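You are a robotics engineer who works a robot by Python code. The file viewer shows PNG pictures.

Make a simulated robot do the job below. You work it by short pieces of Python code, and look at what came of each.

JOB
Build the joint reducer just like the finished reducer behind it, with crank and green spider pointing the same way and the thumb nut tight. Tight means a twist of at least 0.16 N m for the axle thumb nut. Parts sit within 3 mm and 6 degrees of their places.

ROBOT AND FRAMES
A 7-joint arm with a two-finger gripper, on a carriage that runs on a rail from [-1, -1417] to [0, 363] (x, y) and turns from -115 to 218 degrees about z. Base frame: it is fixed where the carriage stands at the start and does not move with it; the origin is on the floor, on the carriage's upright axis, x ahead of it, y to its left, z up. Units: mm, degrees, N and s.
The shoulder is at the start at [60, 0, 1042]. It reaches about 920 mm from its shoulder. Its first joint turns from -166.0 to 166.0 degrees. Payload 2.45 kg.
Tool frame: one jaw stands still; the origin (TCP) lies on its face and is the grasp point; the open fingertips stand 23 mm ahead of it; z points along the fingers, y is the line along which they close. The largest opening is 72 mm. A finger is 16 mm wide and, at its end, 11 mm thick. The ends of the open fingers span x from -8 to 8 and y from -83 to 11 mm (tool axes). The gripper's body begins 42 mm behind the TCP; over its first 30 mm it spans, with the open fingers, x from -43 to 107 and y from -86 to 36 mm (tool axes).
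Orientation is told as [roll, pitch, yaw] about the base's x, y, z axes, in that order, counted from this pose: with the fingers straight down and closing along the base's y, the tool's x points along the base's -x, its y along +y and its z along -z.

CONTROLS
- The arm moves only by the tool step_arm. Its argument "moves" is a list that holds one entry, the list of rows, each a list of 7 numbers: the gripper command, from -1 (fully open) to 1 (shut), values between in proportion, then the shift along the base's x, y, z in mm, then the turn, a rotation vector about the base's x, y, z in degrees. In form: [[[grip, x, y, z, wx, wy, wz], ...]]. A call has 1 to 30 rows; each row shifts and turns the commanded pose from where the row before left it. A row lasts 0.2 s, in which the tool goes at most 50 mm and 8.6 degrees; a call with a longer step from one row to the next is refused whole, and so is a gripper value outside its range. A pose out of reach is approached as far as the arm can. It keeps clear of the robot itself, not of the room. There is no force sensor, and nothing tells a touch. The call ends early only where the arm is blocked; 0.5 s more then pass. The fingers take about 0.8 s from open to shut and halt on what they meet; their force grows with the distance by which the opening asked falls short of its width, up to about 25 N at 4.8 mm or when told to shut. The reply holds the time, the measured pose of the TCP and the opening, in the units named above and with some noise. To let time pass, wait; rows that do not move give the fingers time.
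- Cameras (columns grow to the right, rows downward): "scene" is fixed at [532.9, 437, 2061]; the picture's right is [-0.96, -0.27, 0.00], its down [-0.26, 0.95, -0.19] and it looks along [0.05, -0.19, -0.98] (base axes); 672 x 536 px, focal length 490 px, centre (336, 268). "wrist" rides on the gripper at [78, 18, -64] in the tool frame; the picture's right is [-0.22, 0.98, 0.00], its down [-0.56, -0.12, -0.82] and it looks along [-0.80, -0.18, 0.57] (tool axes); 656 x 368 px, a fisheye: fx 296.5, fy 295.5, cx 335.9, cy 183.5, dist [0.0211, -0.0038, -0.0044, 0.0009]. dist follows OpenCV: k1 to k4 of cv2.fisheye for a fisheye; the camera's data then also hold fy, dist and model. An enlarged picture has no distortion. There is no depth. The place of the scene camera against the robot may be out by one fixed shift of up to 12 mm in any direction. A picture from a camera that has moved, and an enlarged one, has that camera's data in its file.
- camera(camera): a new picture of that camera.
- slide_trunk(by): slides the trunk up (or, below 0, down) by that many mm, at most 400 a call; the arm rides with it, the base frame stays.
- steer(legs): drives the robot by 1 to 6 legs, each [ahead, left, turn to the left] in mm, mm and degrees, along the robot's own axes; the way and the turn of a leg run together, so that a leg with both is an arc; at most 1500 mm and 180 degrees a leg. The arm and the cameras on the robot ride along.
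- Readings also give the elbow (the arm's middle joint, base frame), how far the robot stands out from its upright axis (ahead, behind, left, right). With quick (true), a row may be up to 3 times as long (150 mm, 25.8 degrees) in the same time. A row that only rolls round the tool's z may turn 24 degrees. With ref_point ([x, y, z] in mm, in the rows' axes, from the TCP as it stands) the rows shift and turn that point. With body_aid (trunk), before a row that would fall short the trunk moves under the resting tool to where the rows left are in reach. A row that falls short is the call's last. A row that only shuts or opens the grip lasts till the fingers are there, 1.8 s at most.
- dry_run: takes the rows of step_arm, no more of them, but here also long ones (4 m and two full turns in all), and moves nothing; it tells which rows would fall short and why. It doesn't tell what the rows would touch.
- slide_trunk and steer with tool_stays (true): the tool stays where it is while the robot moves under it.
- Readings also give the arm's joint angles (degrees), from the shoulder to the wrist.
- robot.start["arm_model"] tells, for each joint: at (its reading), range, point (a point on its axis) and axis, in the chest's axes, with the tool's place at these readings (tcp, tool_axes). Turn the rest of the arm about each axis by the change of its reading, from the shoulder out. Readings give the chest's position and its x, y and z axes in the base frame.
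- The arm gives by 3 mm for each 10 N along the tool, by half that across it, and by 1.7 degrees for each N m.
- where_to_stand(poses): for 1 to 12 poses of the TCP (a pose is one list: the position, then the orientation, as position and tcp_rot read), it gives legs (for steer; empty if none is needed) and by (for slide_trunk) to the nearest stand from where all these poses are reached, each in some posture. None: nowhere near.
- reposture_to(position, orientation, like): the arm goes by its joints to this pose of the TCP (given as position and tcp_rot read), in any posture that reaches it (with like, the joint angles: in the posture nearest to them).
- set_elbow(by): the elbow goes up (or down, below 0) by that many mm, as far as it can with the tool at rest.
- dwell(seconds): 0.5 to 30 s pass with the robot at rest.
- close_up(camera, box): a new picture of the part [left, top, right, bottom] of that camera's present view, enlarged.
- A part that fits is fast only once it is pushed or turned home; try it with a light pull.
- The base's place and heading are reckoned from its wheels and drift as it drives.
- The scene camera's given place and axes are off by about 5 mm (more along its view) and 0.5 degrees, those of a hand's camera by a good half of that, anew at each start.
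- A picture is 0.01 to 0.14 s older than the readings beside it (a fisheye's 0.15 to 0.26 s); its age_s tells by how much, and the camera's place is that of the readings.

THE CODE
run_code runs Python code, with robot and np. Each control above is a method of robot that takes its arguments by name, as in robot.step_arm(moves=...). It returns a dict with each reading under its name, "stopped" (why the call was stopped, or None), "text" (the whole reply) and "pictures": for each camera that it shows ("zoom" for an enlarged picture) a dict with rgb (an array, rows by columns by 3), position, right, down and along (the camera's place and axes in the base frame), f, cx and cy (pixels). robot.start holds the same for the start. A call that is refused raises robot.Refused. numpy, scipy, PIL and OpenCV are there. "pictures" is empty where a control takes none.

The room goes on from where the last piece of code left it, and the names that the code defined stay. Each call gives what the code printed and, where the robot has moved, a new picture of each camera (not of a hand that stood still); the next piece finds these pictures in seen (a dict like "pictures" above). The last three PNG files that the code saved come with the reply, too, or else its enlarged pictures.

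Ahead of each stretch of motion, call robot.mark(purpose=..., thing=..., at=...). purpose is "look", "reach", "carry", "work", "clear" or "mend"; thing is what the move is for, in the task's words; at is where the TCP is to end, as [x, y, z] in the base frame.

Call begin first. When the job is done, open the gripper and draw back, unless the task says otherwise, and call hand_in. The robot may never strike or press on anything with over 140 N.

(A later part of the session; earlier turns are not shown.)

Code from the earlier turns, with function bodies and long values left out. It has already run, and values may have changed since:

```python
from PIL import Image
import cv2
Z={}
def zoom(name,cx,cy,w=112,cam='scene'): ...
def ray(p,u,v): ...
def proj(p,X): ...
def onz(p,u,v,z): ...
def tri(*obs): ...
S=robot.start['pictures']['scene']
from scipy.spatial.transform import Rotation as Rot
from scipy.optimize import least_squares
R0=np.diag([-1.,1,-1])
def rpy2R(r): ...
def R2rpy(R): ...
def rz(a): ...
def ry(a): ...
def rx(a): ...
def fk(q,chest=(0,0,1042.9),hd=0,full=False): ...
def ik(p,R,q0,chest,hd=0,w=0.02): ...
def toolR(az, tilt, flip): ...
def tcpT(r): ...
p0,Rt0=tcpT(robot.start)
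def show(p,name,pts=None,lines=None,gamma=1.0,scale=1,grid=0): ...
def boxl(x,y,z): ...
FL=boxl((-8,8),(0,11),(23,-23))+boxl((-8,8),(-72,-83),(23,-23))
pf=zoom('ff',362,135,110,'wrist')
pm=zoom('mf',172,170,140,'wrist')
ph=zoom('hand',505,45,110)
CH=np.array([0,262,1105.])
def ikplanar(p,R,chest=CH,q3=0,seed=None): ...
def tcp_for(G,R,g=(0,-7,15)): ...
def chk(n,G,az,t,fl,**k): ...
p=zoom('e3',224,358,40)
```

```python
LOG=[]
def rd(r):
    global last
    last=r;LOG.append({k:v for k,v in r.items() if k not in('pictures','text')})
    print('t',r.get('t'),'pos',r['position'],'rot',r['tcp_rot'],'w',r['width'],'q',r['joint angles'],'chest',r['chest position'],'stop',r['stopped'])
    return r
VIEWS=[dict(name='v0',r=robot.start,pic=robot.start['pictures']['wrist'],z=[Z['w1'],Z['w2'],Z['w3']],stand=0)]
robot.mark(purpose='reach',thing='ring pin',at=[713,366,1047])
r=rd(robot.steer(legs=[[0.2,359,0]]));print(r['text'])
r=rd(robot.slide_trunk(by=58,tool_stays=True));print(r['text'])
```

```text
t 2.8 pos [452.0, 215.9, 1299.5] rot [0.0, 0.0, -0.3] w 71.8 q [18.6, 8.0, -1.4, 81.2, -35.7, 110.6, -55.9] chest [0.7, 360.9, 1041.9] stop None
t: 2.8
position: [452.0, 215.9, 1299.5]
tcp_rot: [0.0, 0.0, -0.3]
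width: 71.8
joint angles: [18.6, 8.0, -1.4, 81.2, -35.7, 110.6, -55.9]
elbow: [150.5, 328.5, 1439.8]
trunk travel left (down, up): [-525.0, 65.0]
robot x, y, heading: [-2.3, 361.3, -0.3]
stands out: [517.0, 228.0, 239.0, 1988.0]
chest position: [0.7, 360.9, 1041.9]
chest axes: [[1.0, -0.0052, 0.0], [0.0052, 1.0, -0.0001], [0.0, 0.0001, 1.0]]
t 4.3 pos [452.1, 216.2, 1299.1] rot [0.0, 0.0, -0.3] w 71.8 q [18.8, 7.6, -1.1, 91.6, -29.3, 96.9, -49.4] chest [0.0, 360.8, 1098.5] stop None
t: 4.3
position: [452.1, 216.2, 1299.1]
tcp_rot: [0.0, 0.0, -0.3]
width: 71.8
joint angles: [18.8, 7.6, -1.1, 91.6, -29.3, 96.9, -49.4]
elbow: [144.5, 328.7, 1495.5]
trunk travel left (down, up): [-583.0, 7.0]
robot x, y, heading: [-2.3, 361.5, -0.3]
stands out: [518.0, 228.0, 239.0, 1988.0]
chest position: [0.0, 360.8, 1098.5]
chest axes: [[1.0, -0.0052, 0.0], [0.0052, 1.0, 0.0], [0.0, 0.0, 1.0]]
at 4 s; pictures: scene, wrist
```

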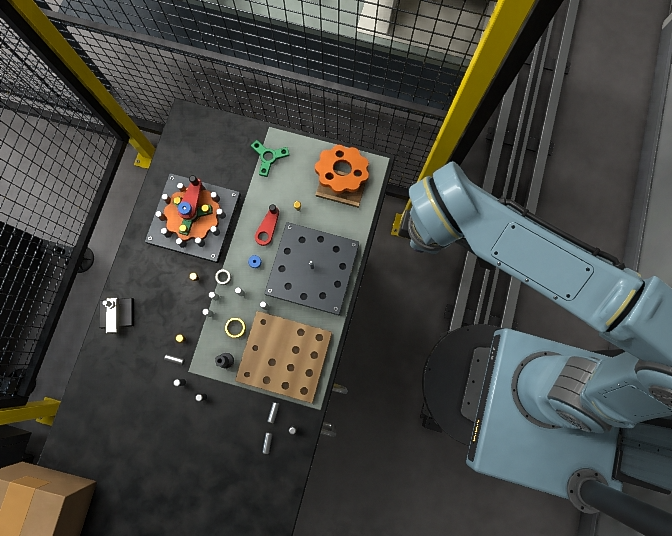

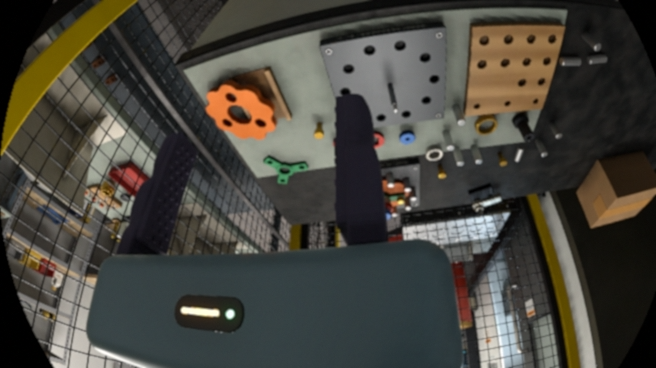

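```python
np.set_printoptions(precision=4,suppress=True,linewidth=160)
for i in range(4):
    p=robot.camera(camera='wrist')['pictures']['wrist'];print(p['position'],p['right'],p['along'],p['age_s'])
np.set_printoptions(precision=2,suppress=True,linewidth=160)
def wz(X,size,base=None):
    base=base or robot.camera(camera='wrist')['pictures']['wrist']
    uv=proj(base,X)[0];d=np.linalg.norm(np.array(X)-base['position']);w=size/d*296
    box=[max(0,uv[0]-w/2),max(0,uv[1]-w/2),min(656,uv[0]+w/2),min(368,uv[1]+w/2)]
    return robot.close_up(camera='wrist',box=[float(b) for b in box])['pictures']['zoom']
b=robot.camera(camera='wrist')['pictures']['wrist']
zs=[wz([636,252,1015],210,b),wz([800,400,1015],230,b),wz([633,25,1020],170,b),wz([925,213,1030],200,b),wz([640,450,1015],220,b),wz([620,600,1010],150,b),wz([763,493,1020],90,b)]
VIEWS.append(dict(name='v1',r=last,pic=b,z=zs,stand=1))
for i in range(3):show(zs[i],'o%d'%(i+1),gamma=0.75)
print([ (round(z['f']),z['position']) for z in zs])
```

```text
[ 373.9  234.9 1362.8] [0.2222 0.975  0.0002] [ 0.7998 -0.1822 -0.572 ] 0.196
[ 373.9  234.9 1362.8] [0.2222 0.975  0.0002] [ 0.7998 -0.1822 -0.572 ] 0.196
[ 373.9  234.9 1362.8] [0.2222 0.975  0.0002] [ 0.7998 -0.1822 -0.572 ] 0.196
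[ 373.9  234.9 1362.8] [0.2222 0.975  0.0002] [ 0.7998 -0.1822 -0.572 ] 0.196
[(1104, array([ 373.9,  234.9, 1362.8])), (1222, array([ 373.9,  234.9, 1362.8])), (1525, array([ 373.9,  234.9, 1362.8])), (2020, array([ 373.9,  234.9, 1362.8])), (742, array([ 373.9,  234.9, 1362.8])), (738, array([ 373.9,  234.9, 1362.8])), (2447, array([ 373.9,  234.9, 1362.8]))]
at 4 s; pictures: o1.png, o2.png, o3.png
```

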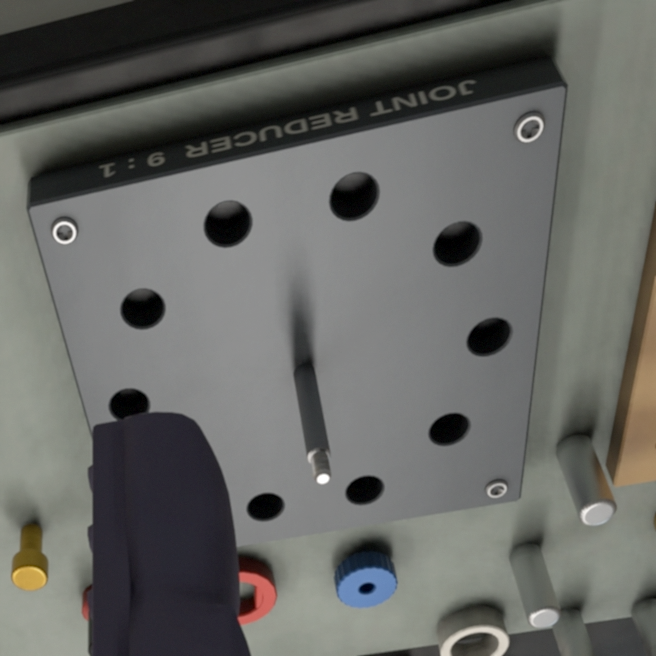

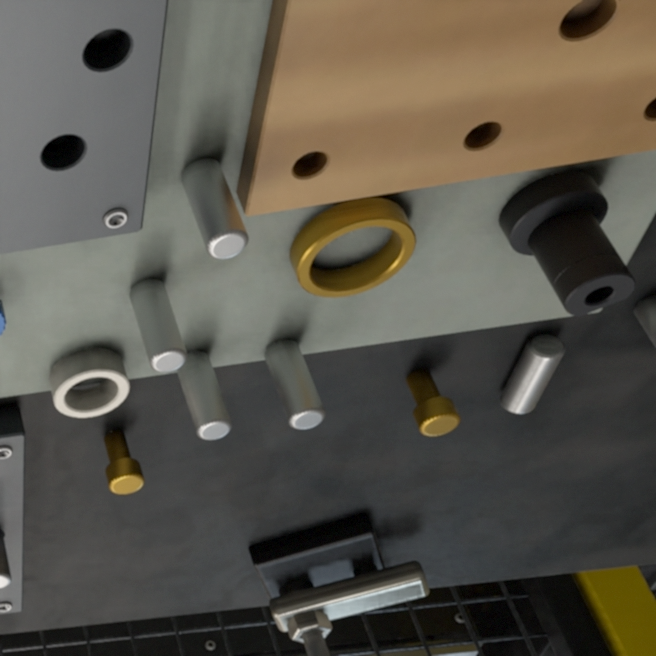

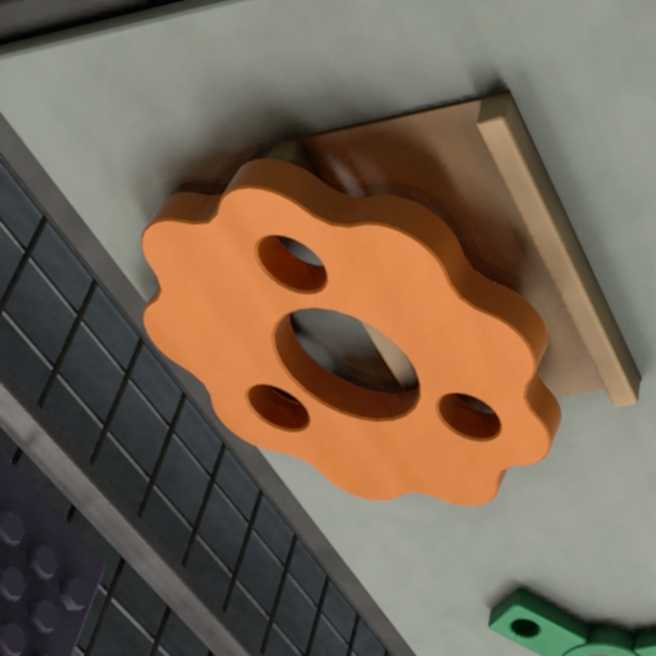

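```python
for i,j in enumerate((3,4,6)):show(zs[j],'o%d'%(i+1),gamma=0.65)
```

```text
at 4 s; pictures: o1.png, o2.png, o3.png
```

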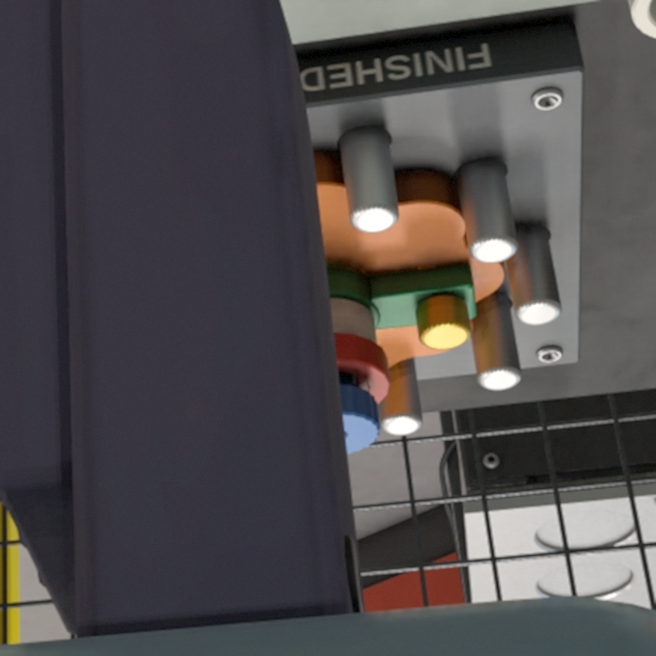

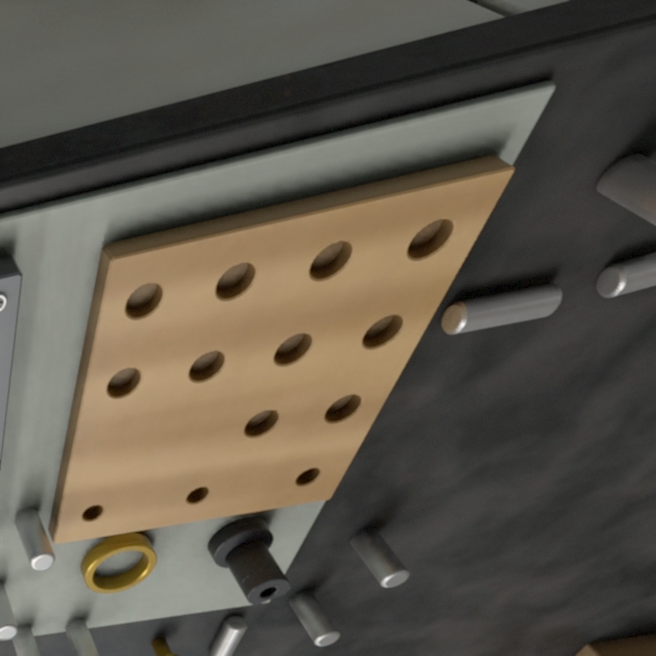

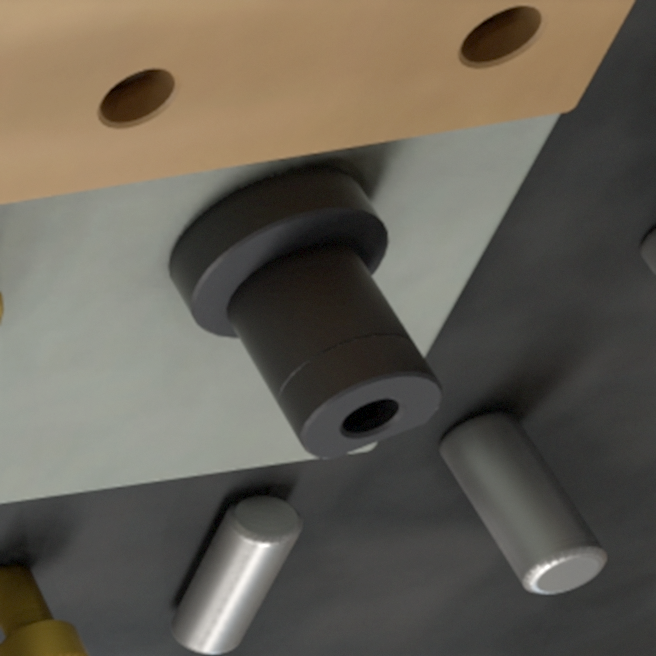

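```python
from scipy.ndimage import map_coordinates,gaussian_filter,gaussian_filter1d
def basis(n):
    n=np.array(n,float)/np.linalg.norm(n);a=np.array([1.,0,0]) if abs(n[0])<.9 else np.array([0,1.,0])
    a=a-n*(a@n);a/=np.linalg.norm(a);return a,np.cross(n,a),n
def circ(c,r,n=(0,0,1),N=60):
    a,b,_=basis(n);t=np.linspace(0,2*np.pi,N+1);return np.array(c,float)+r*(np.outer(np.cos(t),a)+np.outer(np.sin(t),b))
def samp(p,X,sig=0.8,gam=0.6):
    key=('_f',sig,gam)
    if key not in p: p[key]=gaussian_filter(255*(p['rgb']/255.)**gam,(sig,sig,0))
    sh=X.shape[:-1];uv=proj(p,X.reshape(-1,3))-0.5
    H,W=p['rgb'].shape[:2];ok=(uv[:,0]>1)&(uv[:,0]<W-2)&(uv[:,1]>1)&(uv[:,1]<H-2)
    v=np.stack([map_coordinates(p[key][...,k],[uv[:,1],uv[:,0]],order=1,mode='nearest') for k in range(3)],-1)
    return v.reshape(sh+(3,)),ok.reshape(sh)
def coarse(p,c,r,pol,rng,n=(0,0,1),step=0.4,dr=0.7):
    a,b,_=basis(n);t=np.linspace(0,2*np.pi,36,endpoint=False);U=np.outer(np.cos(t),a)+np.outer(np.sin(t),b)
    g=np.arange(-rng,rng+1e-6,step);G=np.array([[i,j] for i in g for j in g]);C=np.array(c,float)+G[:,:1]*a+G[:,1:]*b
    vo,ok=samp(p,C[:,None]+U*(r+dr));vi,_=samp(p,C[:,None]+U*(r-dr))
    d=(vo-vi).mean(-1)*pol if pol else np.linalg.norm(vo-vi,axis=-1)
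    s=(np.sign(d)*np.sqrt(np.abs(d))*ok).mean(1);return C[np.argmax(s)]
def fitc(p,c,r,pol=0,w=1.0,n=(0,0,1),rng=0,mode='max',fixr=False,arc=(0,360),it=3,thr=0.3):
    # pol +1: brighter outside; returns centre, radius, rms, share of inliers
    a,b,nn=basis(n);c=np.array(c,float)
    if rng: c=coarse(p,c,r,pol,rng,n)
    t=np.radians(np.linspace(arc[0],arc[1],90,endpoint=False));U=np.outer(np.cos(t),a)+np.outer(np.sin(t),b)
    for k in range(it):
        s=np.linspace(-w,w,61);v,ok=samp(p,c+U[:,None,:]*(r+s)[None,:,None])
        g=np.gradient(gaussian_filter1d(v,1.0,axis=1),axis=1)
        g=g.mean(-1)*pol if pol else np.linalg.norm(g,axis=-1)
        E=[]
        for i in range(len(t)):
            if not ok[i].all(): continue
            gi=g[i];pk=[j for j in range(1,60) if gi[j]>=gi[j-1] and gi[j]>gi[j+1] and gi[j]>thr*gi.max() and gi[j]>0.1]
            if not pk: continue
            j=max(pk,key=lambda j:gi[j]) if mode=='max' else (pk[-1] if mode=='out' else pk[0])
            den=gi[j-1]-2*gi[j]+gi[j+1];o=0.5*(gi[j-1]-gi[j+1])/den if den<0 else 0
            rr=r+s[j]+o*(s[1]-s[0]);E.append([rr*np.cos(t[i]),rr*np.sin(t[i])])
        if len(E)<15: return None
        E=np.array(E)
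        f=(lambda x:np.linalg.norm(E-x[:2],axis=1)-(r if fixr else x[2]))
        o=least_squares(f,[0,0,r],loss='cauchy',f_scale=0.1)
        c=c+o.x[0]*a+o.x[1]*b;res=f(o.x)
        if not fixr:r=o.x[2]
    inl=np.abs(res)<0.25
    return dict(c=c,r=r,rms=float(np.sqrt(np.mean(res[inl]**2))) if inl.any() else 9,q=inl.sum()/len(t),n=nn)
def sz(X,size=110):
    uv=proj(S,X)[0];w=size/np.linalg.norm(np.array(X)-S['position'])*490.3;h=w*536/672
    return robot.close_up(camera='scene',box=[float(x) for x in(uv[0]-w/2,uv[1]-h/2,uv[0]+w/2,uv[1]+h/2)])['pictures']['zoom']
ZP=1016.;C0=onz(Z['e'],337,267,ZP);print(C0)
LM={}  # name: (xyz, r, pol, mode)
for k in range(10):
    a=18+36*k;LM['h%d'%a]=[C0+66*np.array([np.cos(np.radians(a)),np.sin(np.radians(a)),0]),7.85,1,'out']
for i,(u,v) in enumerate([(560,142),(463,487),(111,389),(215,48)]):LM['s%d'%i]=[onz(Z['e'],u,v,1019),4.0,-1,'max']
for i,(u,v) in enumerate([(541,166),(443,459),(141,375),(246,87)]):LM['ms%d'%i]=[onz(Z['z1'],u,v,1019),4.0,-1,'max']
LM['axle']=[onz(Z['e1'],324,111,1074),2.1,-1,'max']
for n,(u,v) in dict(p1=(305,103),p2=(238,114),p3=(222,158),p4=(369,139),p5=(149,339),p6=(205,377),p7=(444,461)).items():LM[n]=[onz(Z['z3'],u,v,1040),5.5,-1,'in']
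for i,(u,v) in enumerate([(465,210),(512,223),(452,255),(499,268),(392,286),(439,300),(487,313),(378,332),(426,346),(473,359)]):LM['r%d'%i]=[onz(Z['z3'],u,v,1012),8.2,1,'out']
for i,(u,v) in enumerate([(370,184),(349,250),(329,318)]):LM['q%d'%i]=[onz(Z['z3'],u,v,1012),6.3,1,'out']
SO={};tiles=[]
def tile(p,f,n,half=None):
    uv=proj(p,circ(f['c'],f['r'],f['n']))-0.5;m=uv.mean(0);h=half or max(np.ptp(uv,axis=0))*0.8;k=64/h
    M=np.array([[k,0,64-k*m[0]],[0,k,64-k*m[1]]]);im=cv2.warpAffine((255*(p['rgb']/255.)**.6).astype(np.uint8),M,(128,128),flags=cv2.INTER_CUBIC)
    for u in (uv[::3]-m)*k+64: cv2.circle(im,(int(u[0]*16),int(u[1]*16)),10,(255,0,0),-1,cv2.LINE_AA,4)
    cv2.putText(im,n,(2,10),0,.35,(0,255,255));return im
def sheet(t,name,nc=8):
    t=t+[np.zeros_like(t[0])]*(-len(t)%nc);Image.fromarray(np.vstack([np.hstack(t[i:i+nc]) for i in range(0,len(t),nc)])).save(name+'.png')
for n,(X,r_,pol,mode) in LM.items():
    p=sz(X,200);f=fitc(p,X,r_,pol,w=1.1,rng=2.5,mode=mode)
    if f is None: print(n,'fail');continue
    SO[n]=dict(p=p,f=f);tiles.append(tile(p,f,n));print(n,f['c'],round(f['r'],2),round(f['rms'],2),round(f['q'],2))
sheet(tiles,'o1')
```

```text
[ 638.04  251.91 1016.  ]
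h18 [ 700.77  271.69 1016.  ] 8.04 0.07 0.97
h54 [ 676.78  304.65 1016.  ] 8.03 0.06 1.0
h90 [ 637.89  317.4  1016.  ] 8.04 0.06 0.99
h126 [ 598.98  304.67 1016.  ] 8.01 0.08 0.9
h162 [ 574.95  271.77 1016.  ] 8.0 0.07 0.86
h198 [ 574.88  230.89 1016.  ] 8.0 0.08 0.78
h234 [ 598.95  197.8  1016.  ] 8.0 0.07 0.9
h270 [ 637.81  185.1  1016.  ] 8.01 0.07 0.89
h306 [ 676.61  197.75 1016.  ] 8.03 0.07 0.96
h342 [ 700.72  230.68 1016.  ] 8.02 0.06 0.94
s0 [ 564.57  178.4  1019.  ] 3.73 0.05 1.0
s1 [ 564.63  324.57 1019.  ] 3.72 0.05 1.0
s2 [ 711.08  324.49 1019.  ] 3.74 0.05 1.0
s3 [ 710.9   178.29 1019.  ] 3.72 0.05 1.0
ms0 [ 852.25  139.11 1019.  ] 3.7 0.04 1.0
ms1 [ 852.57  284.53 1019.  ] 3.72 0.04 1.0
ms2 [ 998.2   284.52 1019.  ] 3.71 0.05 1.0
ms3 [ 997.86  138.96 1019.  ] 3.7 0.04 1.0
axle [ 637.88  250.99 1074.  ] 2.01 0.05 1.0
p1 [ 772.8   344.45 1040.  ] 5.6 0.1 0.86
p2 [ 822.85  368.02 1040.  ] 5.64 0.11 0.84
p3 [ 824.21  405.32 1040.  ] 5.64 0.11 0.78
p4 [ 713.23  358.73 1040.  ] 5.59 0.09 0.82
p5 [ 834.71  558.13 1040.  ] 5.5 0.1 0.81
p6 [ 782.16  574.28 1040.  ] 5.51 0.11 0.88
p7 [ 582.14  584.51 1040.  ] 5.57 0.11 0.77
r0 [ 623.11  391.91 1012.  ] 8.17 0.11 0.76
r1 [ 582.31  391.88 1012.  ] 8.16 0.11 0.76
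r2 [ 622.88  430.24 1012.  ] 8.4 0.08 0.7
r3 [ 582.37  430.02 1012.  ] 8.14 0.1 0.74
r4 [ 663.53  468.35 1012.  ] 8.44 0.08 0.87
r5 [ 622.83  468.47 1012.  ] 8.43 0.07 0.71
r6 [ 582.51  468.44 1012.  ] 8.15 0.1 0.7
r7 [ 663.56  506.59 1012.  ] 8.45 0.07 0.82
r8 [ 622.83  506.6  1012.  ] 8.44 0.06 0.74
r9 [ 582.12  506.67 1012.  ] 8.43 0.06 0.6
q0 [ 706.16  392.61 1012.  ] 6.43 0.06 0.87
q1 [ 706.19  449.61 1012.  ] 6.44 0.06 0.91
q2 [ 706.42  506.58 1012.  ] 6.43 0.06 0.83
at 4 s; pictures: o1.png
```

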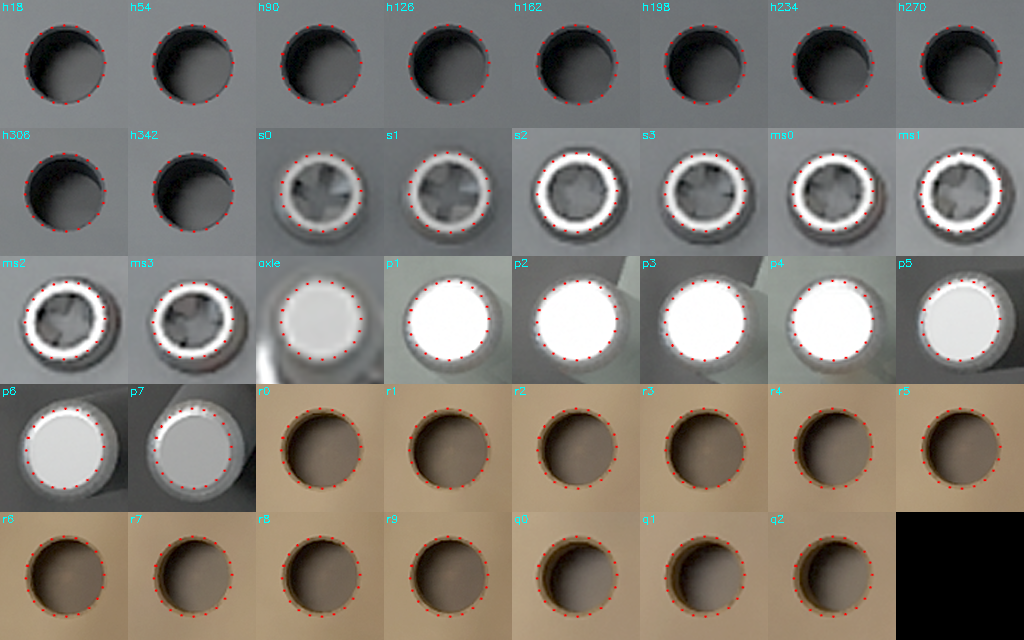

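```python
SOBS={n:proj(o['p'],o['f']['c'])[0] for n,o in SO.items()}
def camR(p): 
    return Rot.from_matrix(np.array([p['right'],p['down'],p['along']]).T).as_matrix()
# nominal mount (tool frame)
MT=np.array([78.,18.,-64.])
_r=np.array([0.2178,0.976,0]);_a=np.array([0.7999,-0.1786,-0.573]);_d=np.array([0.5592,-0.1247,0.8196])
MR=Rot.from_matrix((R0.T@np.array([_r,_d,_a]).T)).as_matrix()
print(MR.T)
def nxy(p,X): # normalised pinhole coords of X in picture p
    x=camR(p).T@(np.array(X)-p['position']);return x[:2]/x[2]
def withpose(p,pos,R):
    q={k:v for k,v in p.items()};q['position']=np.array(pos);q['right'],q['down'],q['along']=R[:,0],R[:,1],R[:,2];return q
EST={n:SO[n]['f']['c'].copy() for n in SO}
SN={n:nxy(SO[n]['p'],SO[n]['f']['c']) for n in SO}
def observe(V,pose=None,names=None,rng=6,name='o1',minq=0.55):
    V['obs']=V.get('obs',{});tiles=[]
    for n in (names or EST):
        best=None
        for z in V['z']:
            p=withpose(z,*pose) if pose else z
            if (EST[n]-p['position'])@p['along']<30: continue
            uv=proj(p,circ(EST[n],LM[n][1]+1.5))
            if uv.min()<3 or uv.max()>652: continue
            if best is None or p['f']>best['f']:best=p
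        if best is None: continue
        r_=SO[n]['f']['r']-(0.12 if LM[n][3]=='out' else 0)
        f=fitc(best,EST[n],r_,LM[n][2],w=1.1,rng=rng,mode=LM[n][3],thr=0.3)
        if f is None: continue
        good=f['q']>minq and abs(f['r']-r_)<0.45
        tiles.append(tile(best,f,n+('' if good else ' X')+' %.2f'%f['r']))
        if good: V['obs'][n]=(nxy(best,f['c']),np.linalg.norm(f['c']-best['position']))
    if tiles and name:sheet(tiles,name)
    print(V['name'],list(V['obs']))
observe(VIEWS[0],rng=9,name='o1');observe(VIEWS[1],rng=9,name='o2')
```

```text
[[-0.22  0.98  0.  ]
 [-0.56 -0.12 -0.82]
 [-0.8  -0.18  0.57]]
v0 ['s0']
v1 ['h54', 'h90', 'h126', 'h162', 'h198', 'h234', 'h270', 's0', 's1', 's2', 'axle', 'q1', 'q2']
at 4 s; pictures: o1.png, o2.png
```

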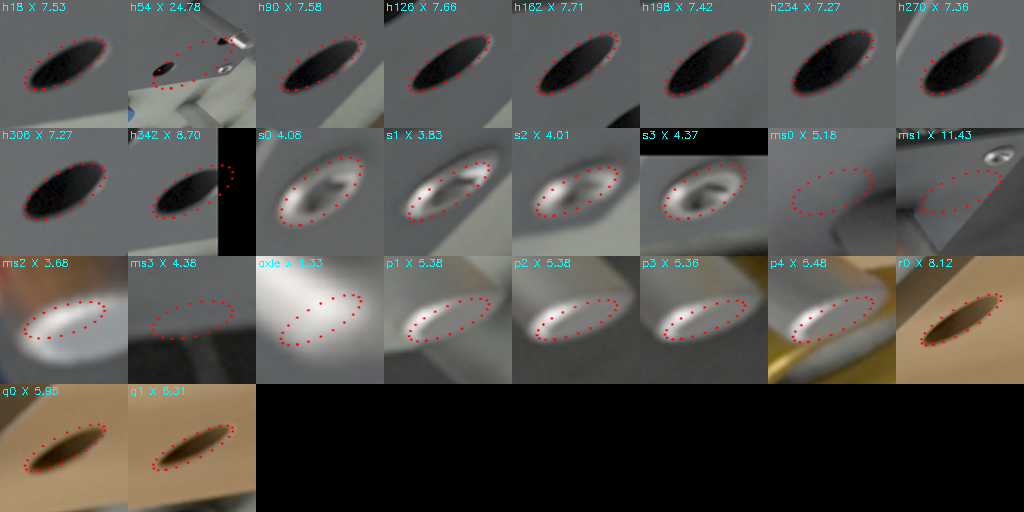

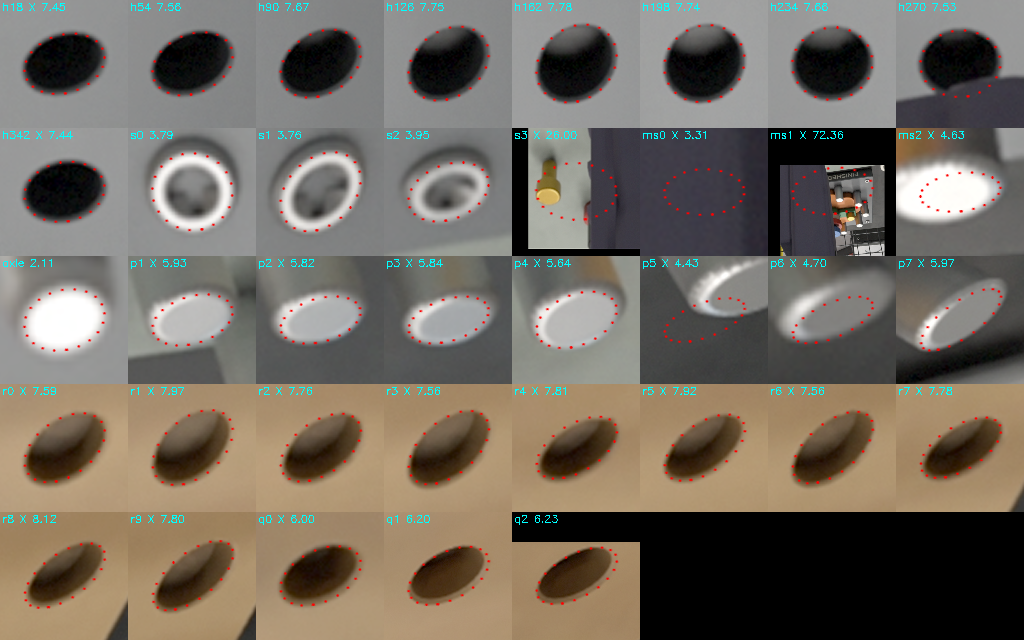

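```python
from scipy.spatial.transform import Slerp
def g4w(w): return float(np.clip(1-w/36.,-1,1))
CMD=dict(p=np.array([452.05,216.05,1299.3]),R=rpy2R([0,0,-0.3]),g=-1.0)
def plan(wps,v=200.,om=36.,blend=30.,start=None,acc=0.5,ref=None):
    """wps: (p,R[,width or None[,blend]]) ; smooth path sampled every 0.2 s. ref: tool-frame point that follows the straight lines"""
    st=start or CMD;ref=np.zeros(3) if ref is None else np.array(ref,float)
    P=[st['p']+st['R']@ref];Rs=[st['R']];Gs=[st['g']];B=[0]
    for w in wps:
        R=w[1] if w[1] is not None else Rs[-1];P.append(np.array(w[0],float)+R@ref);Rs.append(R)
        Gs.append(g4w(w[2]) if len(w)>2 and w[2] is not None else Gs[-1]);B.append(w[3] if len(w)>3 else blend)
    n=len(P)-1;sl=Slerp(np.arange(n+1),Rot.from_matrix(Rs))
    def at(s):
        s=min(max(s,0),n);i=min(int(s),n-1);f=s-i;return P[i]*(1-f)+P[i+1]*f,sl(s),Gs[i]*(1-f)+Gs[i+1]*f
    L=[max(np.linalg.norm(P[i+1]-P[i]),1e-6) for i in range(n)]
    D=[]
    for s in np.linspace(0,n,n*200+1):
        p,r,g=at(s);k=int(round(s))
        if 0<k<n and B[k]>0:
            a=min(B[k]/L[k-1],.5);b=min(B[k]/L[k],.5)
            if k-a<s<k+b:
                u=0.5*(s-(k-a))/a if s<k else 0.5+0.5*(s-k)/b
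                pa,ra,_=at(k-a);pb,rb,_=at(k+b);pk,rk,_=at(k)
                p=(1-u)**2*pa+2*u*(1-u)*pk+u*u*pb
                r=Rot.from_rotvec((1-u)**2*(ra*rk.inv()).as_rotvec()+u*u*(rb*rk.inv()).as_rotvec())*rk
        D.append((p-r.as_matrix()@ref,r,g))
    dt=[max(np.linalg.norm(D[i+1][0]-D[i][0])/v,np.degrees((D[i+1][1]*D[i][1].inv()).magnitude())/om,1e-7) for i in range(len(D)-1)]
    T=np.r_[0,np.cumsum(dt)];tot=T[-1]
    if tot>=acc: dur=tot+acc;ta=acc
    else: ta=np.sqrt(tot*acc);dur=2*ta
    N=max(1,int(np.ceil(dur/0.2)));out=[]
    RR=Slerp(T,Rot.concatenate([d[1] for d in D]));PP=np.array([d[0] for d in D]);GG=np.array([d[2] for d in D])
    for i in range(1,N+1):
        t=dur*i/N
        s=t*t/(2*acc) if t<ta else (tot-(dur-t)**2/(2*acc) if t>dur-ta else t-acc/2)
        s=min(max(s,0),tot);out.append((np.array([np.interp(s,T,PP[:,k]) for k in range(3)]),RR(s).as_matrix(),float(np.interp(s,T,GG))))
    return out
def torows(path,start=None):
    st=start or CMD;p,R=st['p'],st['R'];rows=[]
    for q,Q,g in path:
        rows.append([float(np.clip(g,-1,1))]+[float(x) for x in q-p]+[float(x) for x in np.degrees(Rot.from_matrix(Q@R.T).as_rotvec())]);p,R=q,Q
    return rows
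def run(path):
    for i in range(0,len(path),30):
        part=path[i:i+30];r=robot.step_arm(moves=[torows(part)]);rd(r)
        CMD.update(p=part[-1][0].copy(),R=part[-1][1].copy(),g=part[-1][2])
        p,R=tcpT(r);e=p-CMD['p'];er=np.degrees(Rot.from_matrix(R@CMD['R'].T).as_rotvec())
        print('   rows',len(part),'meas-cmd',e,er)
        if r['stopped'] or np.linalg.norm(e)>6: print(r['text']);raise RuntimeError('stopped/short')
    return r
def dry(path,start=None):
    k=max(1,int(np.ceil(len(path)/30)));pp=path[k-1::k]
    if pp[-1] is not path[-1]: pp=(pp+[path[-1]])[-30:]
    r=robot.dry_run(moves=[torows(pp,start)]);print('dry:',r['text'].replace('\n',' | ')[:600]);return r
def view(name,targets,stand=1):
    b=robot.camera(camera='wrist')['pictures']['wrist'];zs=[]
    for X,s in targets:
        try: zs.append(wz(X,s,b))
        except Exception as e: print('zoom fail',X,str(e)[:60])
    V=dict(name=name,r=last,pic=b,z=zs,stand=stand,cmd=(CMD['p'].copy(),CMD['R'].copy()));VIEWS.append(V);return V
RV=toolR(0,0,0)
pa=plan([([585,290,1160],RV,30)]);print(np.array(torows(pa)));dry(pa)
run(pa)
```

```text
[[ -0.96   4.72   2.63  -4.95   0.     0.     0.01]
 [ -0.83  14.17   7.88 -14.85   0.     0.     0.03]
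 [ -0.63  22.91  12.74 -24.     0.     0.     0.05]
 [ -0.42  24.68  13.73 -25.85   0.     0.     0.06]
 [ -0.2   24.68  13.73 -25.85   0.     0.     0.06]
 [  0.    22.91  12.74 -24.     0.     0.     0.05]
 [  0.13  14.17   7.88 -14.85   0.     0.     0.03]
 [  0.17   4.72   2.63  -4.95   0.     0.     0.01]]
dry: every row is in reach
t 6.7 pos [584.8, 289.7, 1159.8] rot [-0.1, -0.1, 0.1] w 29.6 q [8.9, 27.2, 2.4, 87.4, -23.0, 77.1, -28.5] chest [-0.1, 360.9, 1098.5] stop None
   rows 8 meas-cmd [-0.2 -0.3 -0.2] [-0.1 -0.1  0.1]
at 7 s; pictures: scene, wrist
```

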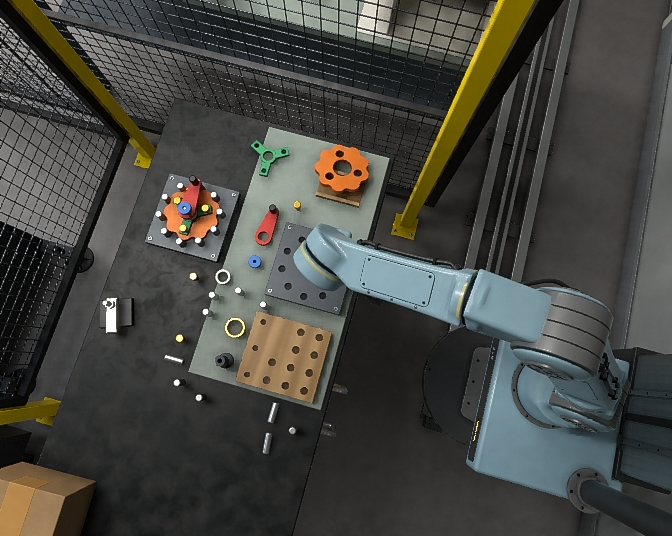

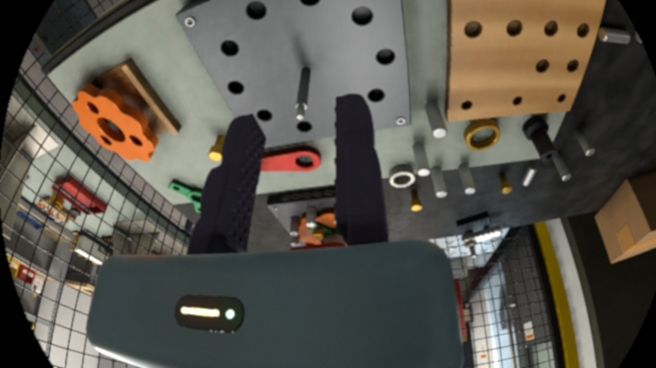

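```python
hp=lambda n:EST[n]
V=view('v2',[([585,190,1016],75),([605,300,1016],110),([675,300,1016],110),([660,200,1016],110),([711,340,1025],90),([640,440,1012],130),([706,440,1012],130),([800,370,1030],130),([636,252,1070],50),([600,430,1012],100)])
observe(V,rng=6,name='o1')
pT,RT=tcpT(last)
V['fz']=[wz(pT+RT@np.array([0,-15,18]),58)]
FL=boxl((-8,8),(0,11),(23,-23))+boxl((-8,8),(-29.6,-40.6),(23,-23))
show(V['fz'][0],'o2',gamma=0.5,scale=2,grid=50)
```

```text
v2 ['h54', 'h90', 'h126', 'h162', 'h234', 'h270', 'h306', 'h342', 's0', 's2', 'axle', 'p1', 'p2', 'p3', 'p4', 'r0', 'r1', 'r2', 'r3', 'r5', 'r6', 'q0', 'q1']
at 7 s; pictures: o1.png, o2.png
```

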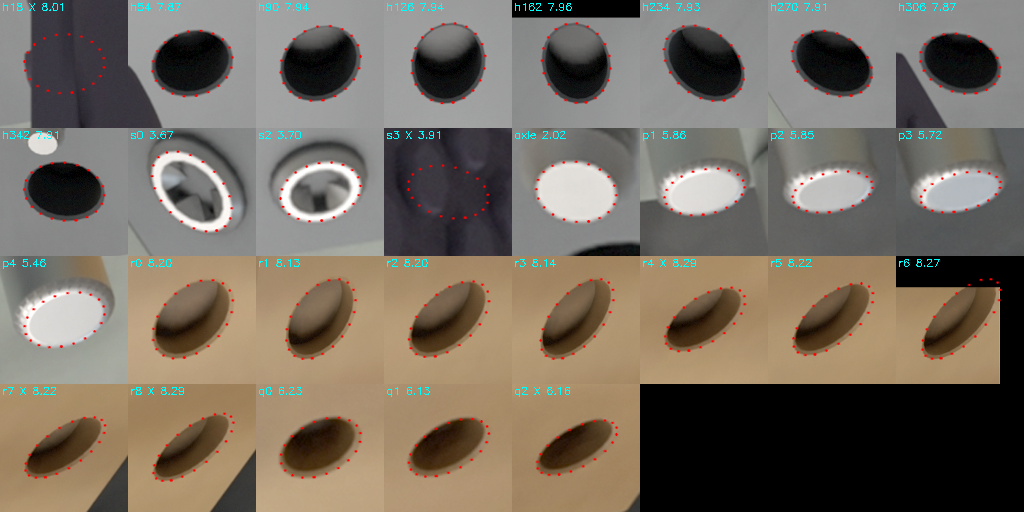

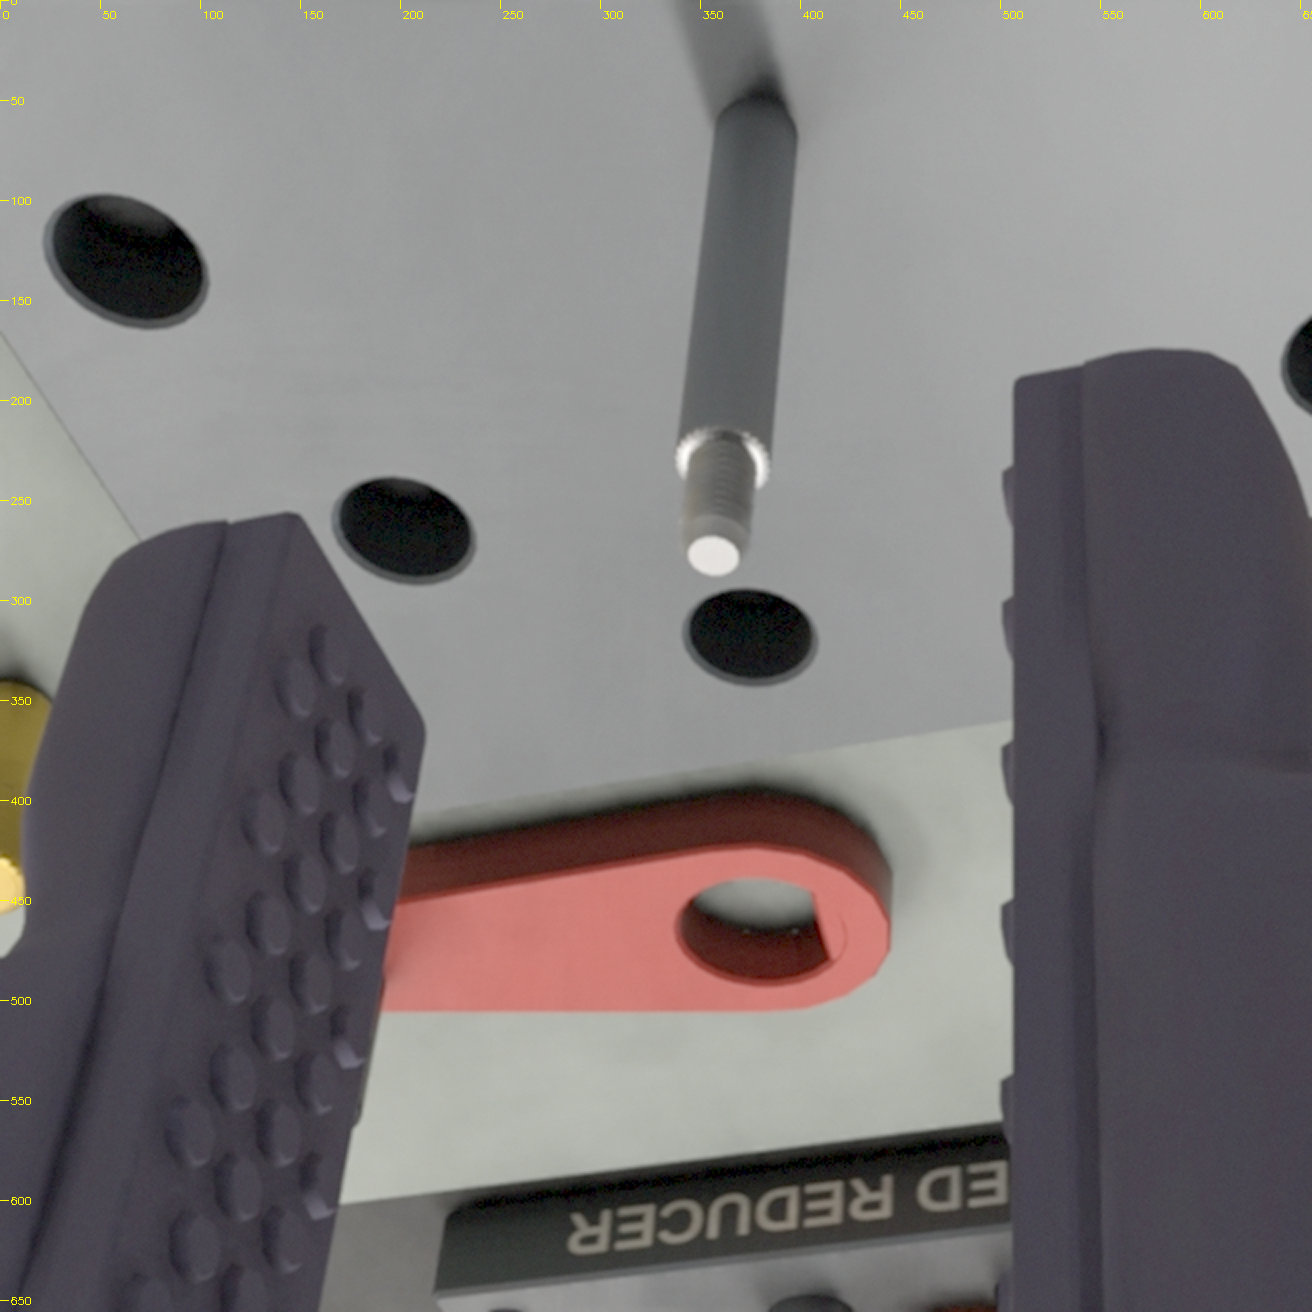

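```python
def pn(p,u,v): return np.array([(u-p['cx'])/p['f'],(v-p['cy'])/p['f']])
FOBS=[(pn(V['fz'][0],507,189),1,None),(pn(V['fz'][0],149,255.5),1,29.8),(pn(V['fz'][0],214,365),-1,29.8),(pn(Z['mf'],408,198),1,71.9),(pn(Z['mf'],488,278),-1,71.9),(pn(Z['ff'],171,106),1,None)]
SR0=camR(S);SP0=np.array(S['position'])
HN=['h%d'%(18+36*k) for k in range(10)]
FREE=[n for n in EST if n not in HN]
GROUP={n:(n[:2] if n.startswith('ms') else ('s' if n[0]=='s' else 'p' if n[0]=='p' else 'r' if n[0] in 'rq' else n)) for n in FREE}
GN=sorted(set(GROUP.values()));
rv=lambda x:Rot.from_rotvec(np.radians(x)).as_matrix()
def tcp_of(V):
    # TCP pose: mean of the picture's own reading and the move's reading
    Rp=camR(V['pic'])@MR.T;pp=np.array(V['pic']['position'])-Rp@MT
    pr,Rr=tcpT(V['r']);return (pp+pr)/2,Rot.from_matrix([Rp,Rr]).mean().as_matrix()
CAL={}
def ba(views,sp=0.45,sr=0.08,verbose=True):
    stands=sorted(set(v['stand'] for v in views)-{1})
    x0=np.r_[np.zeros(14),637.9,251.2,1016,0,66.,[np.mean([EST[n][2] for n in FREE if GROUP[n]==g]) for g in GN],np.concatenate([EST[n][:2] for n in FREE]),np.zeros(6*len(views)+3*len(stands))]
    T=[tcp_of(v) for v in views]
    def un(x):
        d=dict(SR=rv(x[:3])@SR0,SP=SP0+x[3:6],MR=rv(x[6:9])@MR,MT=MT+x[9:12],pad=x[12],hw=8+x[13],pl=x[14:19]);L={}
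        for k,n in enumerate(HN):
            a=np.radians(18+36*k+x[17]);L[n]=x[14:17]+x[18]*np.array([np.cos(a),np.sin(a),0])
        i=19;zg=dict(zip(GN,x[i:i+len(GN)]));i+=len(GN)
        for n in FREE:L[n]=np.r_[x[i:i+2],zg[GROUP[n]]];i+=2
        d['L']=L;d['dv']=x[i:i+6*len(views)].reshape(-1,6);d['ds']=dict(zip(stands,x[i+6*len(views):].reshape(-1,3)));return d
    def f(x,parts=False):
        d=un(x);L=d['L'];o={}
        o['prior']=np.r_[x[:3]/.5,x[3:6]/10,x[6:9]/.3,x[9:12]/3,(x[12]-.3)/.2,x[13]/.3,(x[18]-66)/.3]
        e=[]
        for n,u in SN.items():
            c=d['SR'].T@(L[n]-d['SP']);e+=list((c[:2]/c[2]-u)*c[2]/(0.07 if n[0] in 'hsma' else 0.3))
        o['scene']=np.array(e);e=[]
        for u,sx,w in FOBS:
            X=np.array([sx*d['hw'],d['pad'] if w is None else -w-d['pad'],23.]);c=d['MR'].T@(X-d['MT']);e+=list((c[:2]/c[2]-u)*c[2]/.15)
        o['fing']=np.array(e)
        for v,(p,R),dv in zip(views,T,d['dv']):
            p=p+dv[:3];R=rv(dv[3:])@R
            if v['stand']!=1:
                s=d['ds'][v['stand']];c0=np.array(v['r']['chest position']);p=rz(s[2])@(p-c0)+c0+np.r_[s[:2],0];R=rz(s[2])@R
            cp=p+R@d['MT'];cR=R@d['MR'];e=[]
            for n,(u,dist) in v['obs'].items():
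                c=cR.T@(L[n]-cp);sg=(0.03+dist*0.0003)*(1 if n[0] in 'hsma' else 4);e+=list((c[:2]/c[2]-u)*c[2]/sg)
            o[v['name']]=np.array(e);o['dv'+v['name']]=np.r_[dv[:3]/sp,dv[3:]/sr]
        for s in d['ds'].values():o['prior']=np.r_[o['prior'],s[:2]/4,s[2]/.5]
        return o if parts else np.concatenate(list(o.values()))
    s=least_squares(f,x0,loss='soft_l1',f_scale=2.0);d=un(s.x);sd=np.sqrt(np.diag(np.linalg.pinv(s.jac.T@s.jac)))
    CAL.update(d);EST.update(d['L'])
    if verbose:
        print('scene',s.x[:6],'+-',sd[:6]);print('mount',s.x[6:14],'+-',sd[6:14]);print('plate',s.x[14:19],'+-',sd[14:19]);print(dict(zip(GN,s.x[19:19+len(GN)].round(2))))
        print({k:round(float(np.sqrt(np.mean(e**2))),2) for k,e in f(s.x,True).items() if len(e) and not k.startswith('dv')});print(d['dv'],d['ds'])
    return d
d=ba(VIEWS[1:3])
for n in EST:
    if n[0]=='p':print(n,EST[n])
```

```text
scene [-0.11  0.14 -0.07 -5.16  5.4  -4.7 ] +- [0.1  0.15 0.13 2.82 1.84 2.74]
mount [ -0.12   0.13   0.16   5.5    2.8  -11.06   3.98   0.4 ] +- [0.08 0.08 0.12 0.52 0.31 0.56 0.17 0.11]
plate [ 628.36  257.37 1027.52   -0.11   65.11] +- [0.92 0.56 1.12 0.13 0.22]
{'axle': np.float64(1084.93), 'ms': np.float64(1159.29), 'p': np.float64(1049.32), 'r': np.float64(1023.46), 's': np.float64(1029.33)}
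{'prior': 4.96, 'scene': 0.32, 'fing': 1.36, 'v1': 0.23, 'v2': 0.23}
[[-0.46  0.02  0.18  0.    0.03  0.03]
 [ 0.47 -0.03 -0.17  0.01 -0.01 -0.01]] {}
p1 [ 761.68  348.96 1049.32]
p2 [ 811.04  372.15 1049.32]
p3 [ 812.4   408.9  1049.32]
p4 [ 703.03  363.11 1049.32]
p5 [ 822.85  559.43 1049.32]
p6 [ 771.11  575.42 1049.32]
p7 [ 574.04  585.8  1049.32]
at 7 s; pictures: none, as the robot has not moved
```

```python
def tray(u,MRr=None):
    d=(MR if MRr is None else MRr)@np.r_[u,1];return d/np.linalg.norm(d)
for u,sx,w in FOBS:
    d=tray(u);print(sx,w,'on z=23',MT+d*(23-MT[2])/d[2],' on x',MT+d*(8*sx-MT[0])/d[0])
print(V['fz'][0]['f'],V['fz'][0]['cx'],V['fz'][0]['cy'],Z['ff']['f'],Z['mf']['f'])
FO=FOBS;FOBS=[]
d=ba(VIEWS[1:3])
for n in EST:
    if n[0]=='p':print(n,EST[n])
```

```text
1 None on z=23 [10.92  3.08 23.  ]  on x [ 8.    2.43 26.79]
1 29.8 on z=23 [ 10.81 -30.69  23.  ]  on x [  8.   -32.72  26.63]
-1 29.8 on z=23 [ -3.9  -30.73  23.  ]  on x [ -8.   -33.17  27.35]
1 71.9 on z=23 [ 10.74 -68.1   23.  ]  on x [  8.   -71.61  26.55]
-1 71.9 on z=23 [ -4.54 -67.66  23.  ]  on x [ -8.   -71.26  26.65]
1 None on z=23 [11.04  3.15 23.  ]  on x [ 8.    2.47 26.94]
1220.6 506.4 556.1 1695.5 968.6
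scene [ -0.12   0.11   0.11  -0.49   2.68 -14.32] +- [0.1  0.15 0.2  3.84 3.34 3.95]
mount [-0.11  0.12 -0.03 -0.08 -0.34 -1.05  0.3  -0.  ] +- [0.09 0.08 0.2  2.88 2.89 3.   0.2  0.3 ]
plate [ 634.14  254.78 1017.38    0.08   65.15] +- [3.   2.98 3.19 0.2  0.22]
{'axle': np.float64(1074.86), 'ms': np.float64(1190.92), 'p': np.float64(1039.2), 'r': np.float64(1013.32), 's': np.float64(1019.19)}
{'prior': 0.85, 'scene': 0.31, 'v1': 0.22, 'v2': 0.23}
[[-0.4  -0.13  0.23 -0.01  0.02  0.02]
 [ 0.4   0.12 -0.2   0.02 -0.01 -0.01]] {}
p1 [ 767.24  346.85 1039.2 ]
p2 [ 816.56  370.21 1039.2 ]
p3 [ 817.8   406.98 1039.2 ]
p4 [ 708.5   360.81 1039.2 ]
p5 [ 827.77  557.64 1039.2 ]
p6 [ 775.95  573.47 1039.2 ]
p7 [ 578.72  583.21 1039.2 ]
at 7 s; pictures: none, as the robot has not moved
```

```python
rd(robot.dwell(seconds=0.5))
V2=view('v2b',[([585,190,1016],75),([605,300,1016],110),([675,300,1016],110),([660,200,1016],110),([711,340,1025],90),([640,440,1012],130),([706,440,1012],130),([800,370,1030],130),([636,252,1070],50),([600,430,1012],100)])
print(V['pic']['position'],V2['pic']['position'])
observe(V2,rng=4,name=None)
for n in V['obs']:
    if n in V2['obs'] and n[0] in 'hs':print(n,(V2['obs'][n][0]-V['obs'][n][0])*V['obs'][n][1])
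V2['fz']=[wz(pT+RT@np.array([0,-15,18]),58)]
show(V2['fz'][0],'o2',gamma=0.5,scale=2,grid=50)
```

```text
t 7.2 pos [584.8, 289.6, 1159.8] rot [-0.1, -0.1, 0.1] w 29.6 q [8.9, 27.2, 2.4, 87.4, -23.0, 77.1, -28.5] chest [0.0, 360.8, 1098.5] stop None
[ 506.   307.7 1224.4] [ 506.   307.6 1224.4]
v2b ['h54', 'h90', 'h126', 'h234', 'h270', 'h306', 'h342', 's0', 's2', 'axle', 'p2', 'p3', 'p4', 'r0', 'r1', 'r2', 'r3', 'r4', 'r5', 'q0', 'q1', 'q2']
h54 [-0.1  -0.07]
h90 [-0.07 -0.01]
h126 [-0.07 -0.  ]
h234 [-0.12 -0.12]
h270 [-0.09 -0.13]
h306 [-0.02 -0.13]
h342 [-0.09 -0.17]
s0 [-0.15 -0.12]
s2 [-0.1  -0.08]
at 7 s; pictures: scene, wrist, o2.png
```

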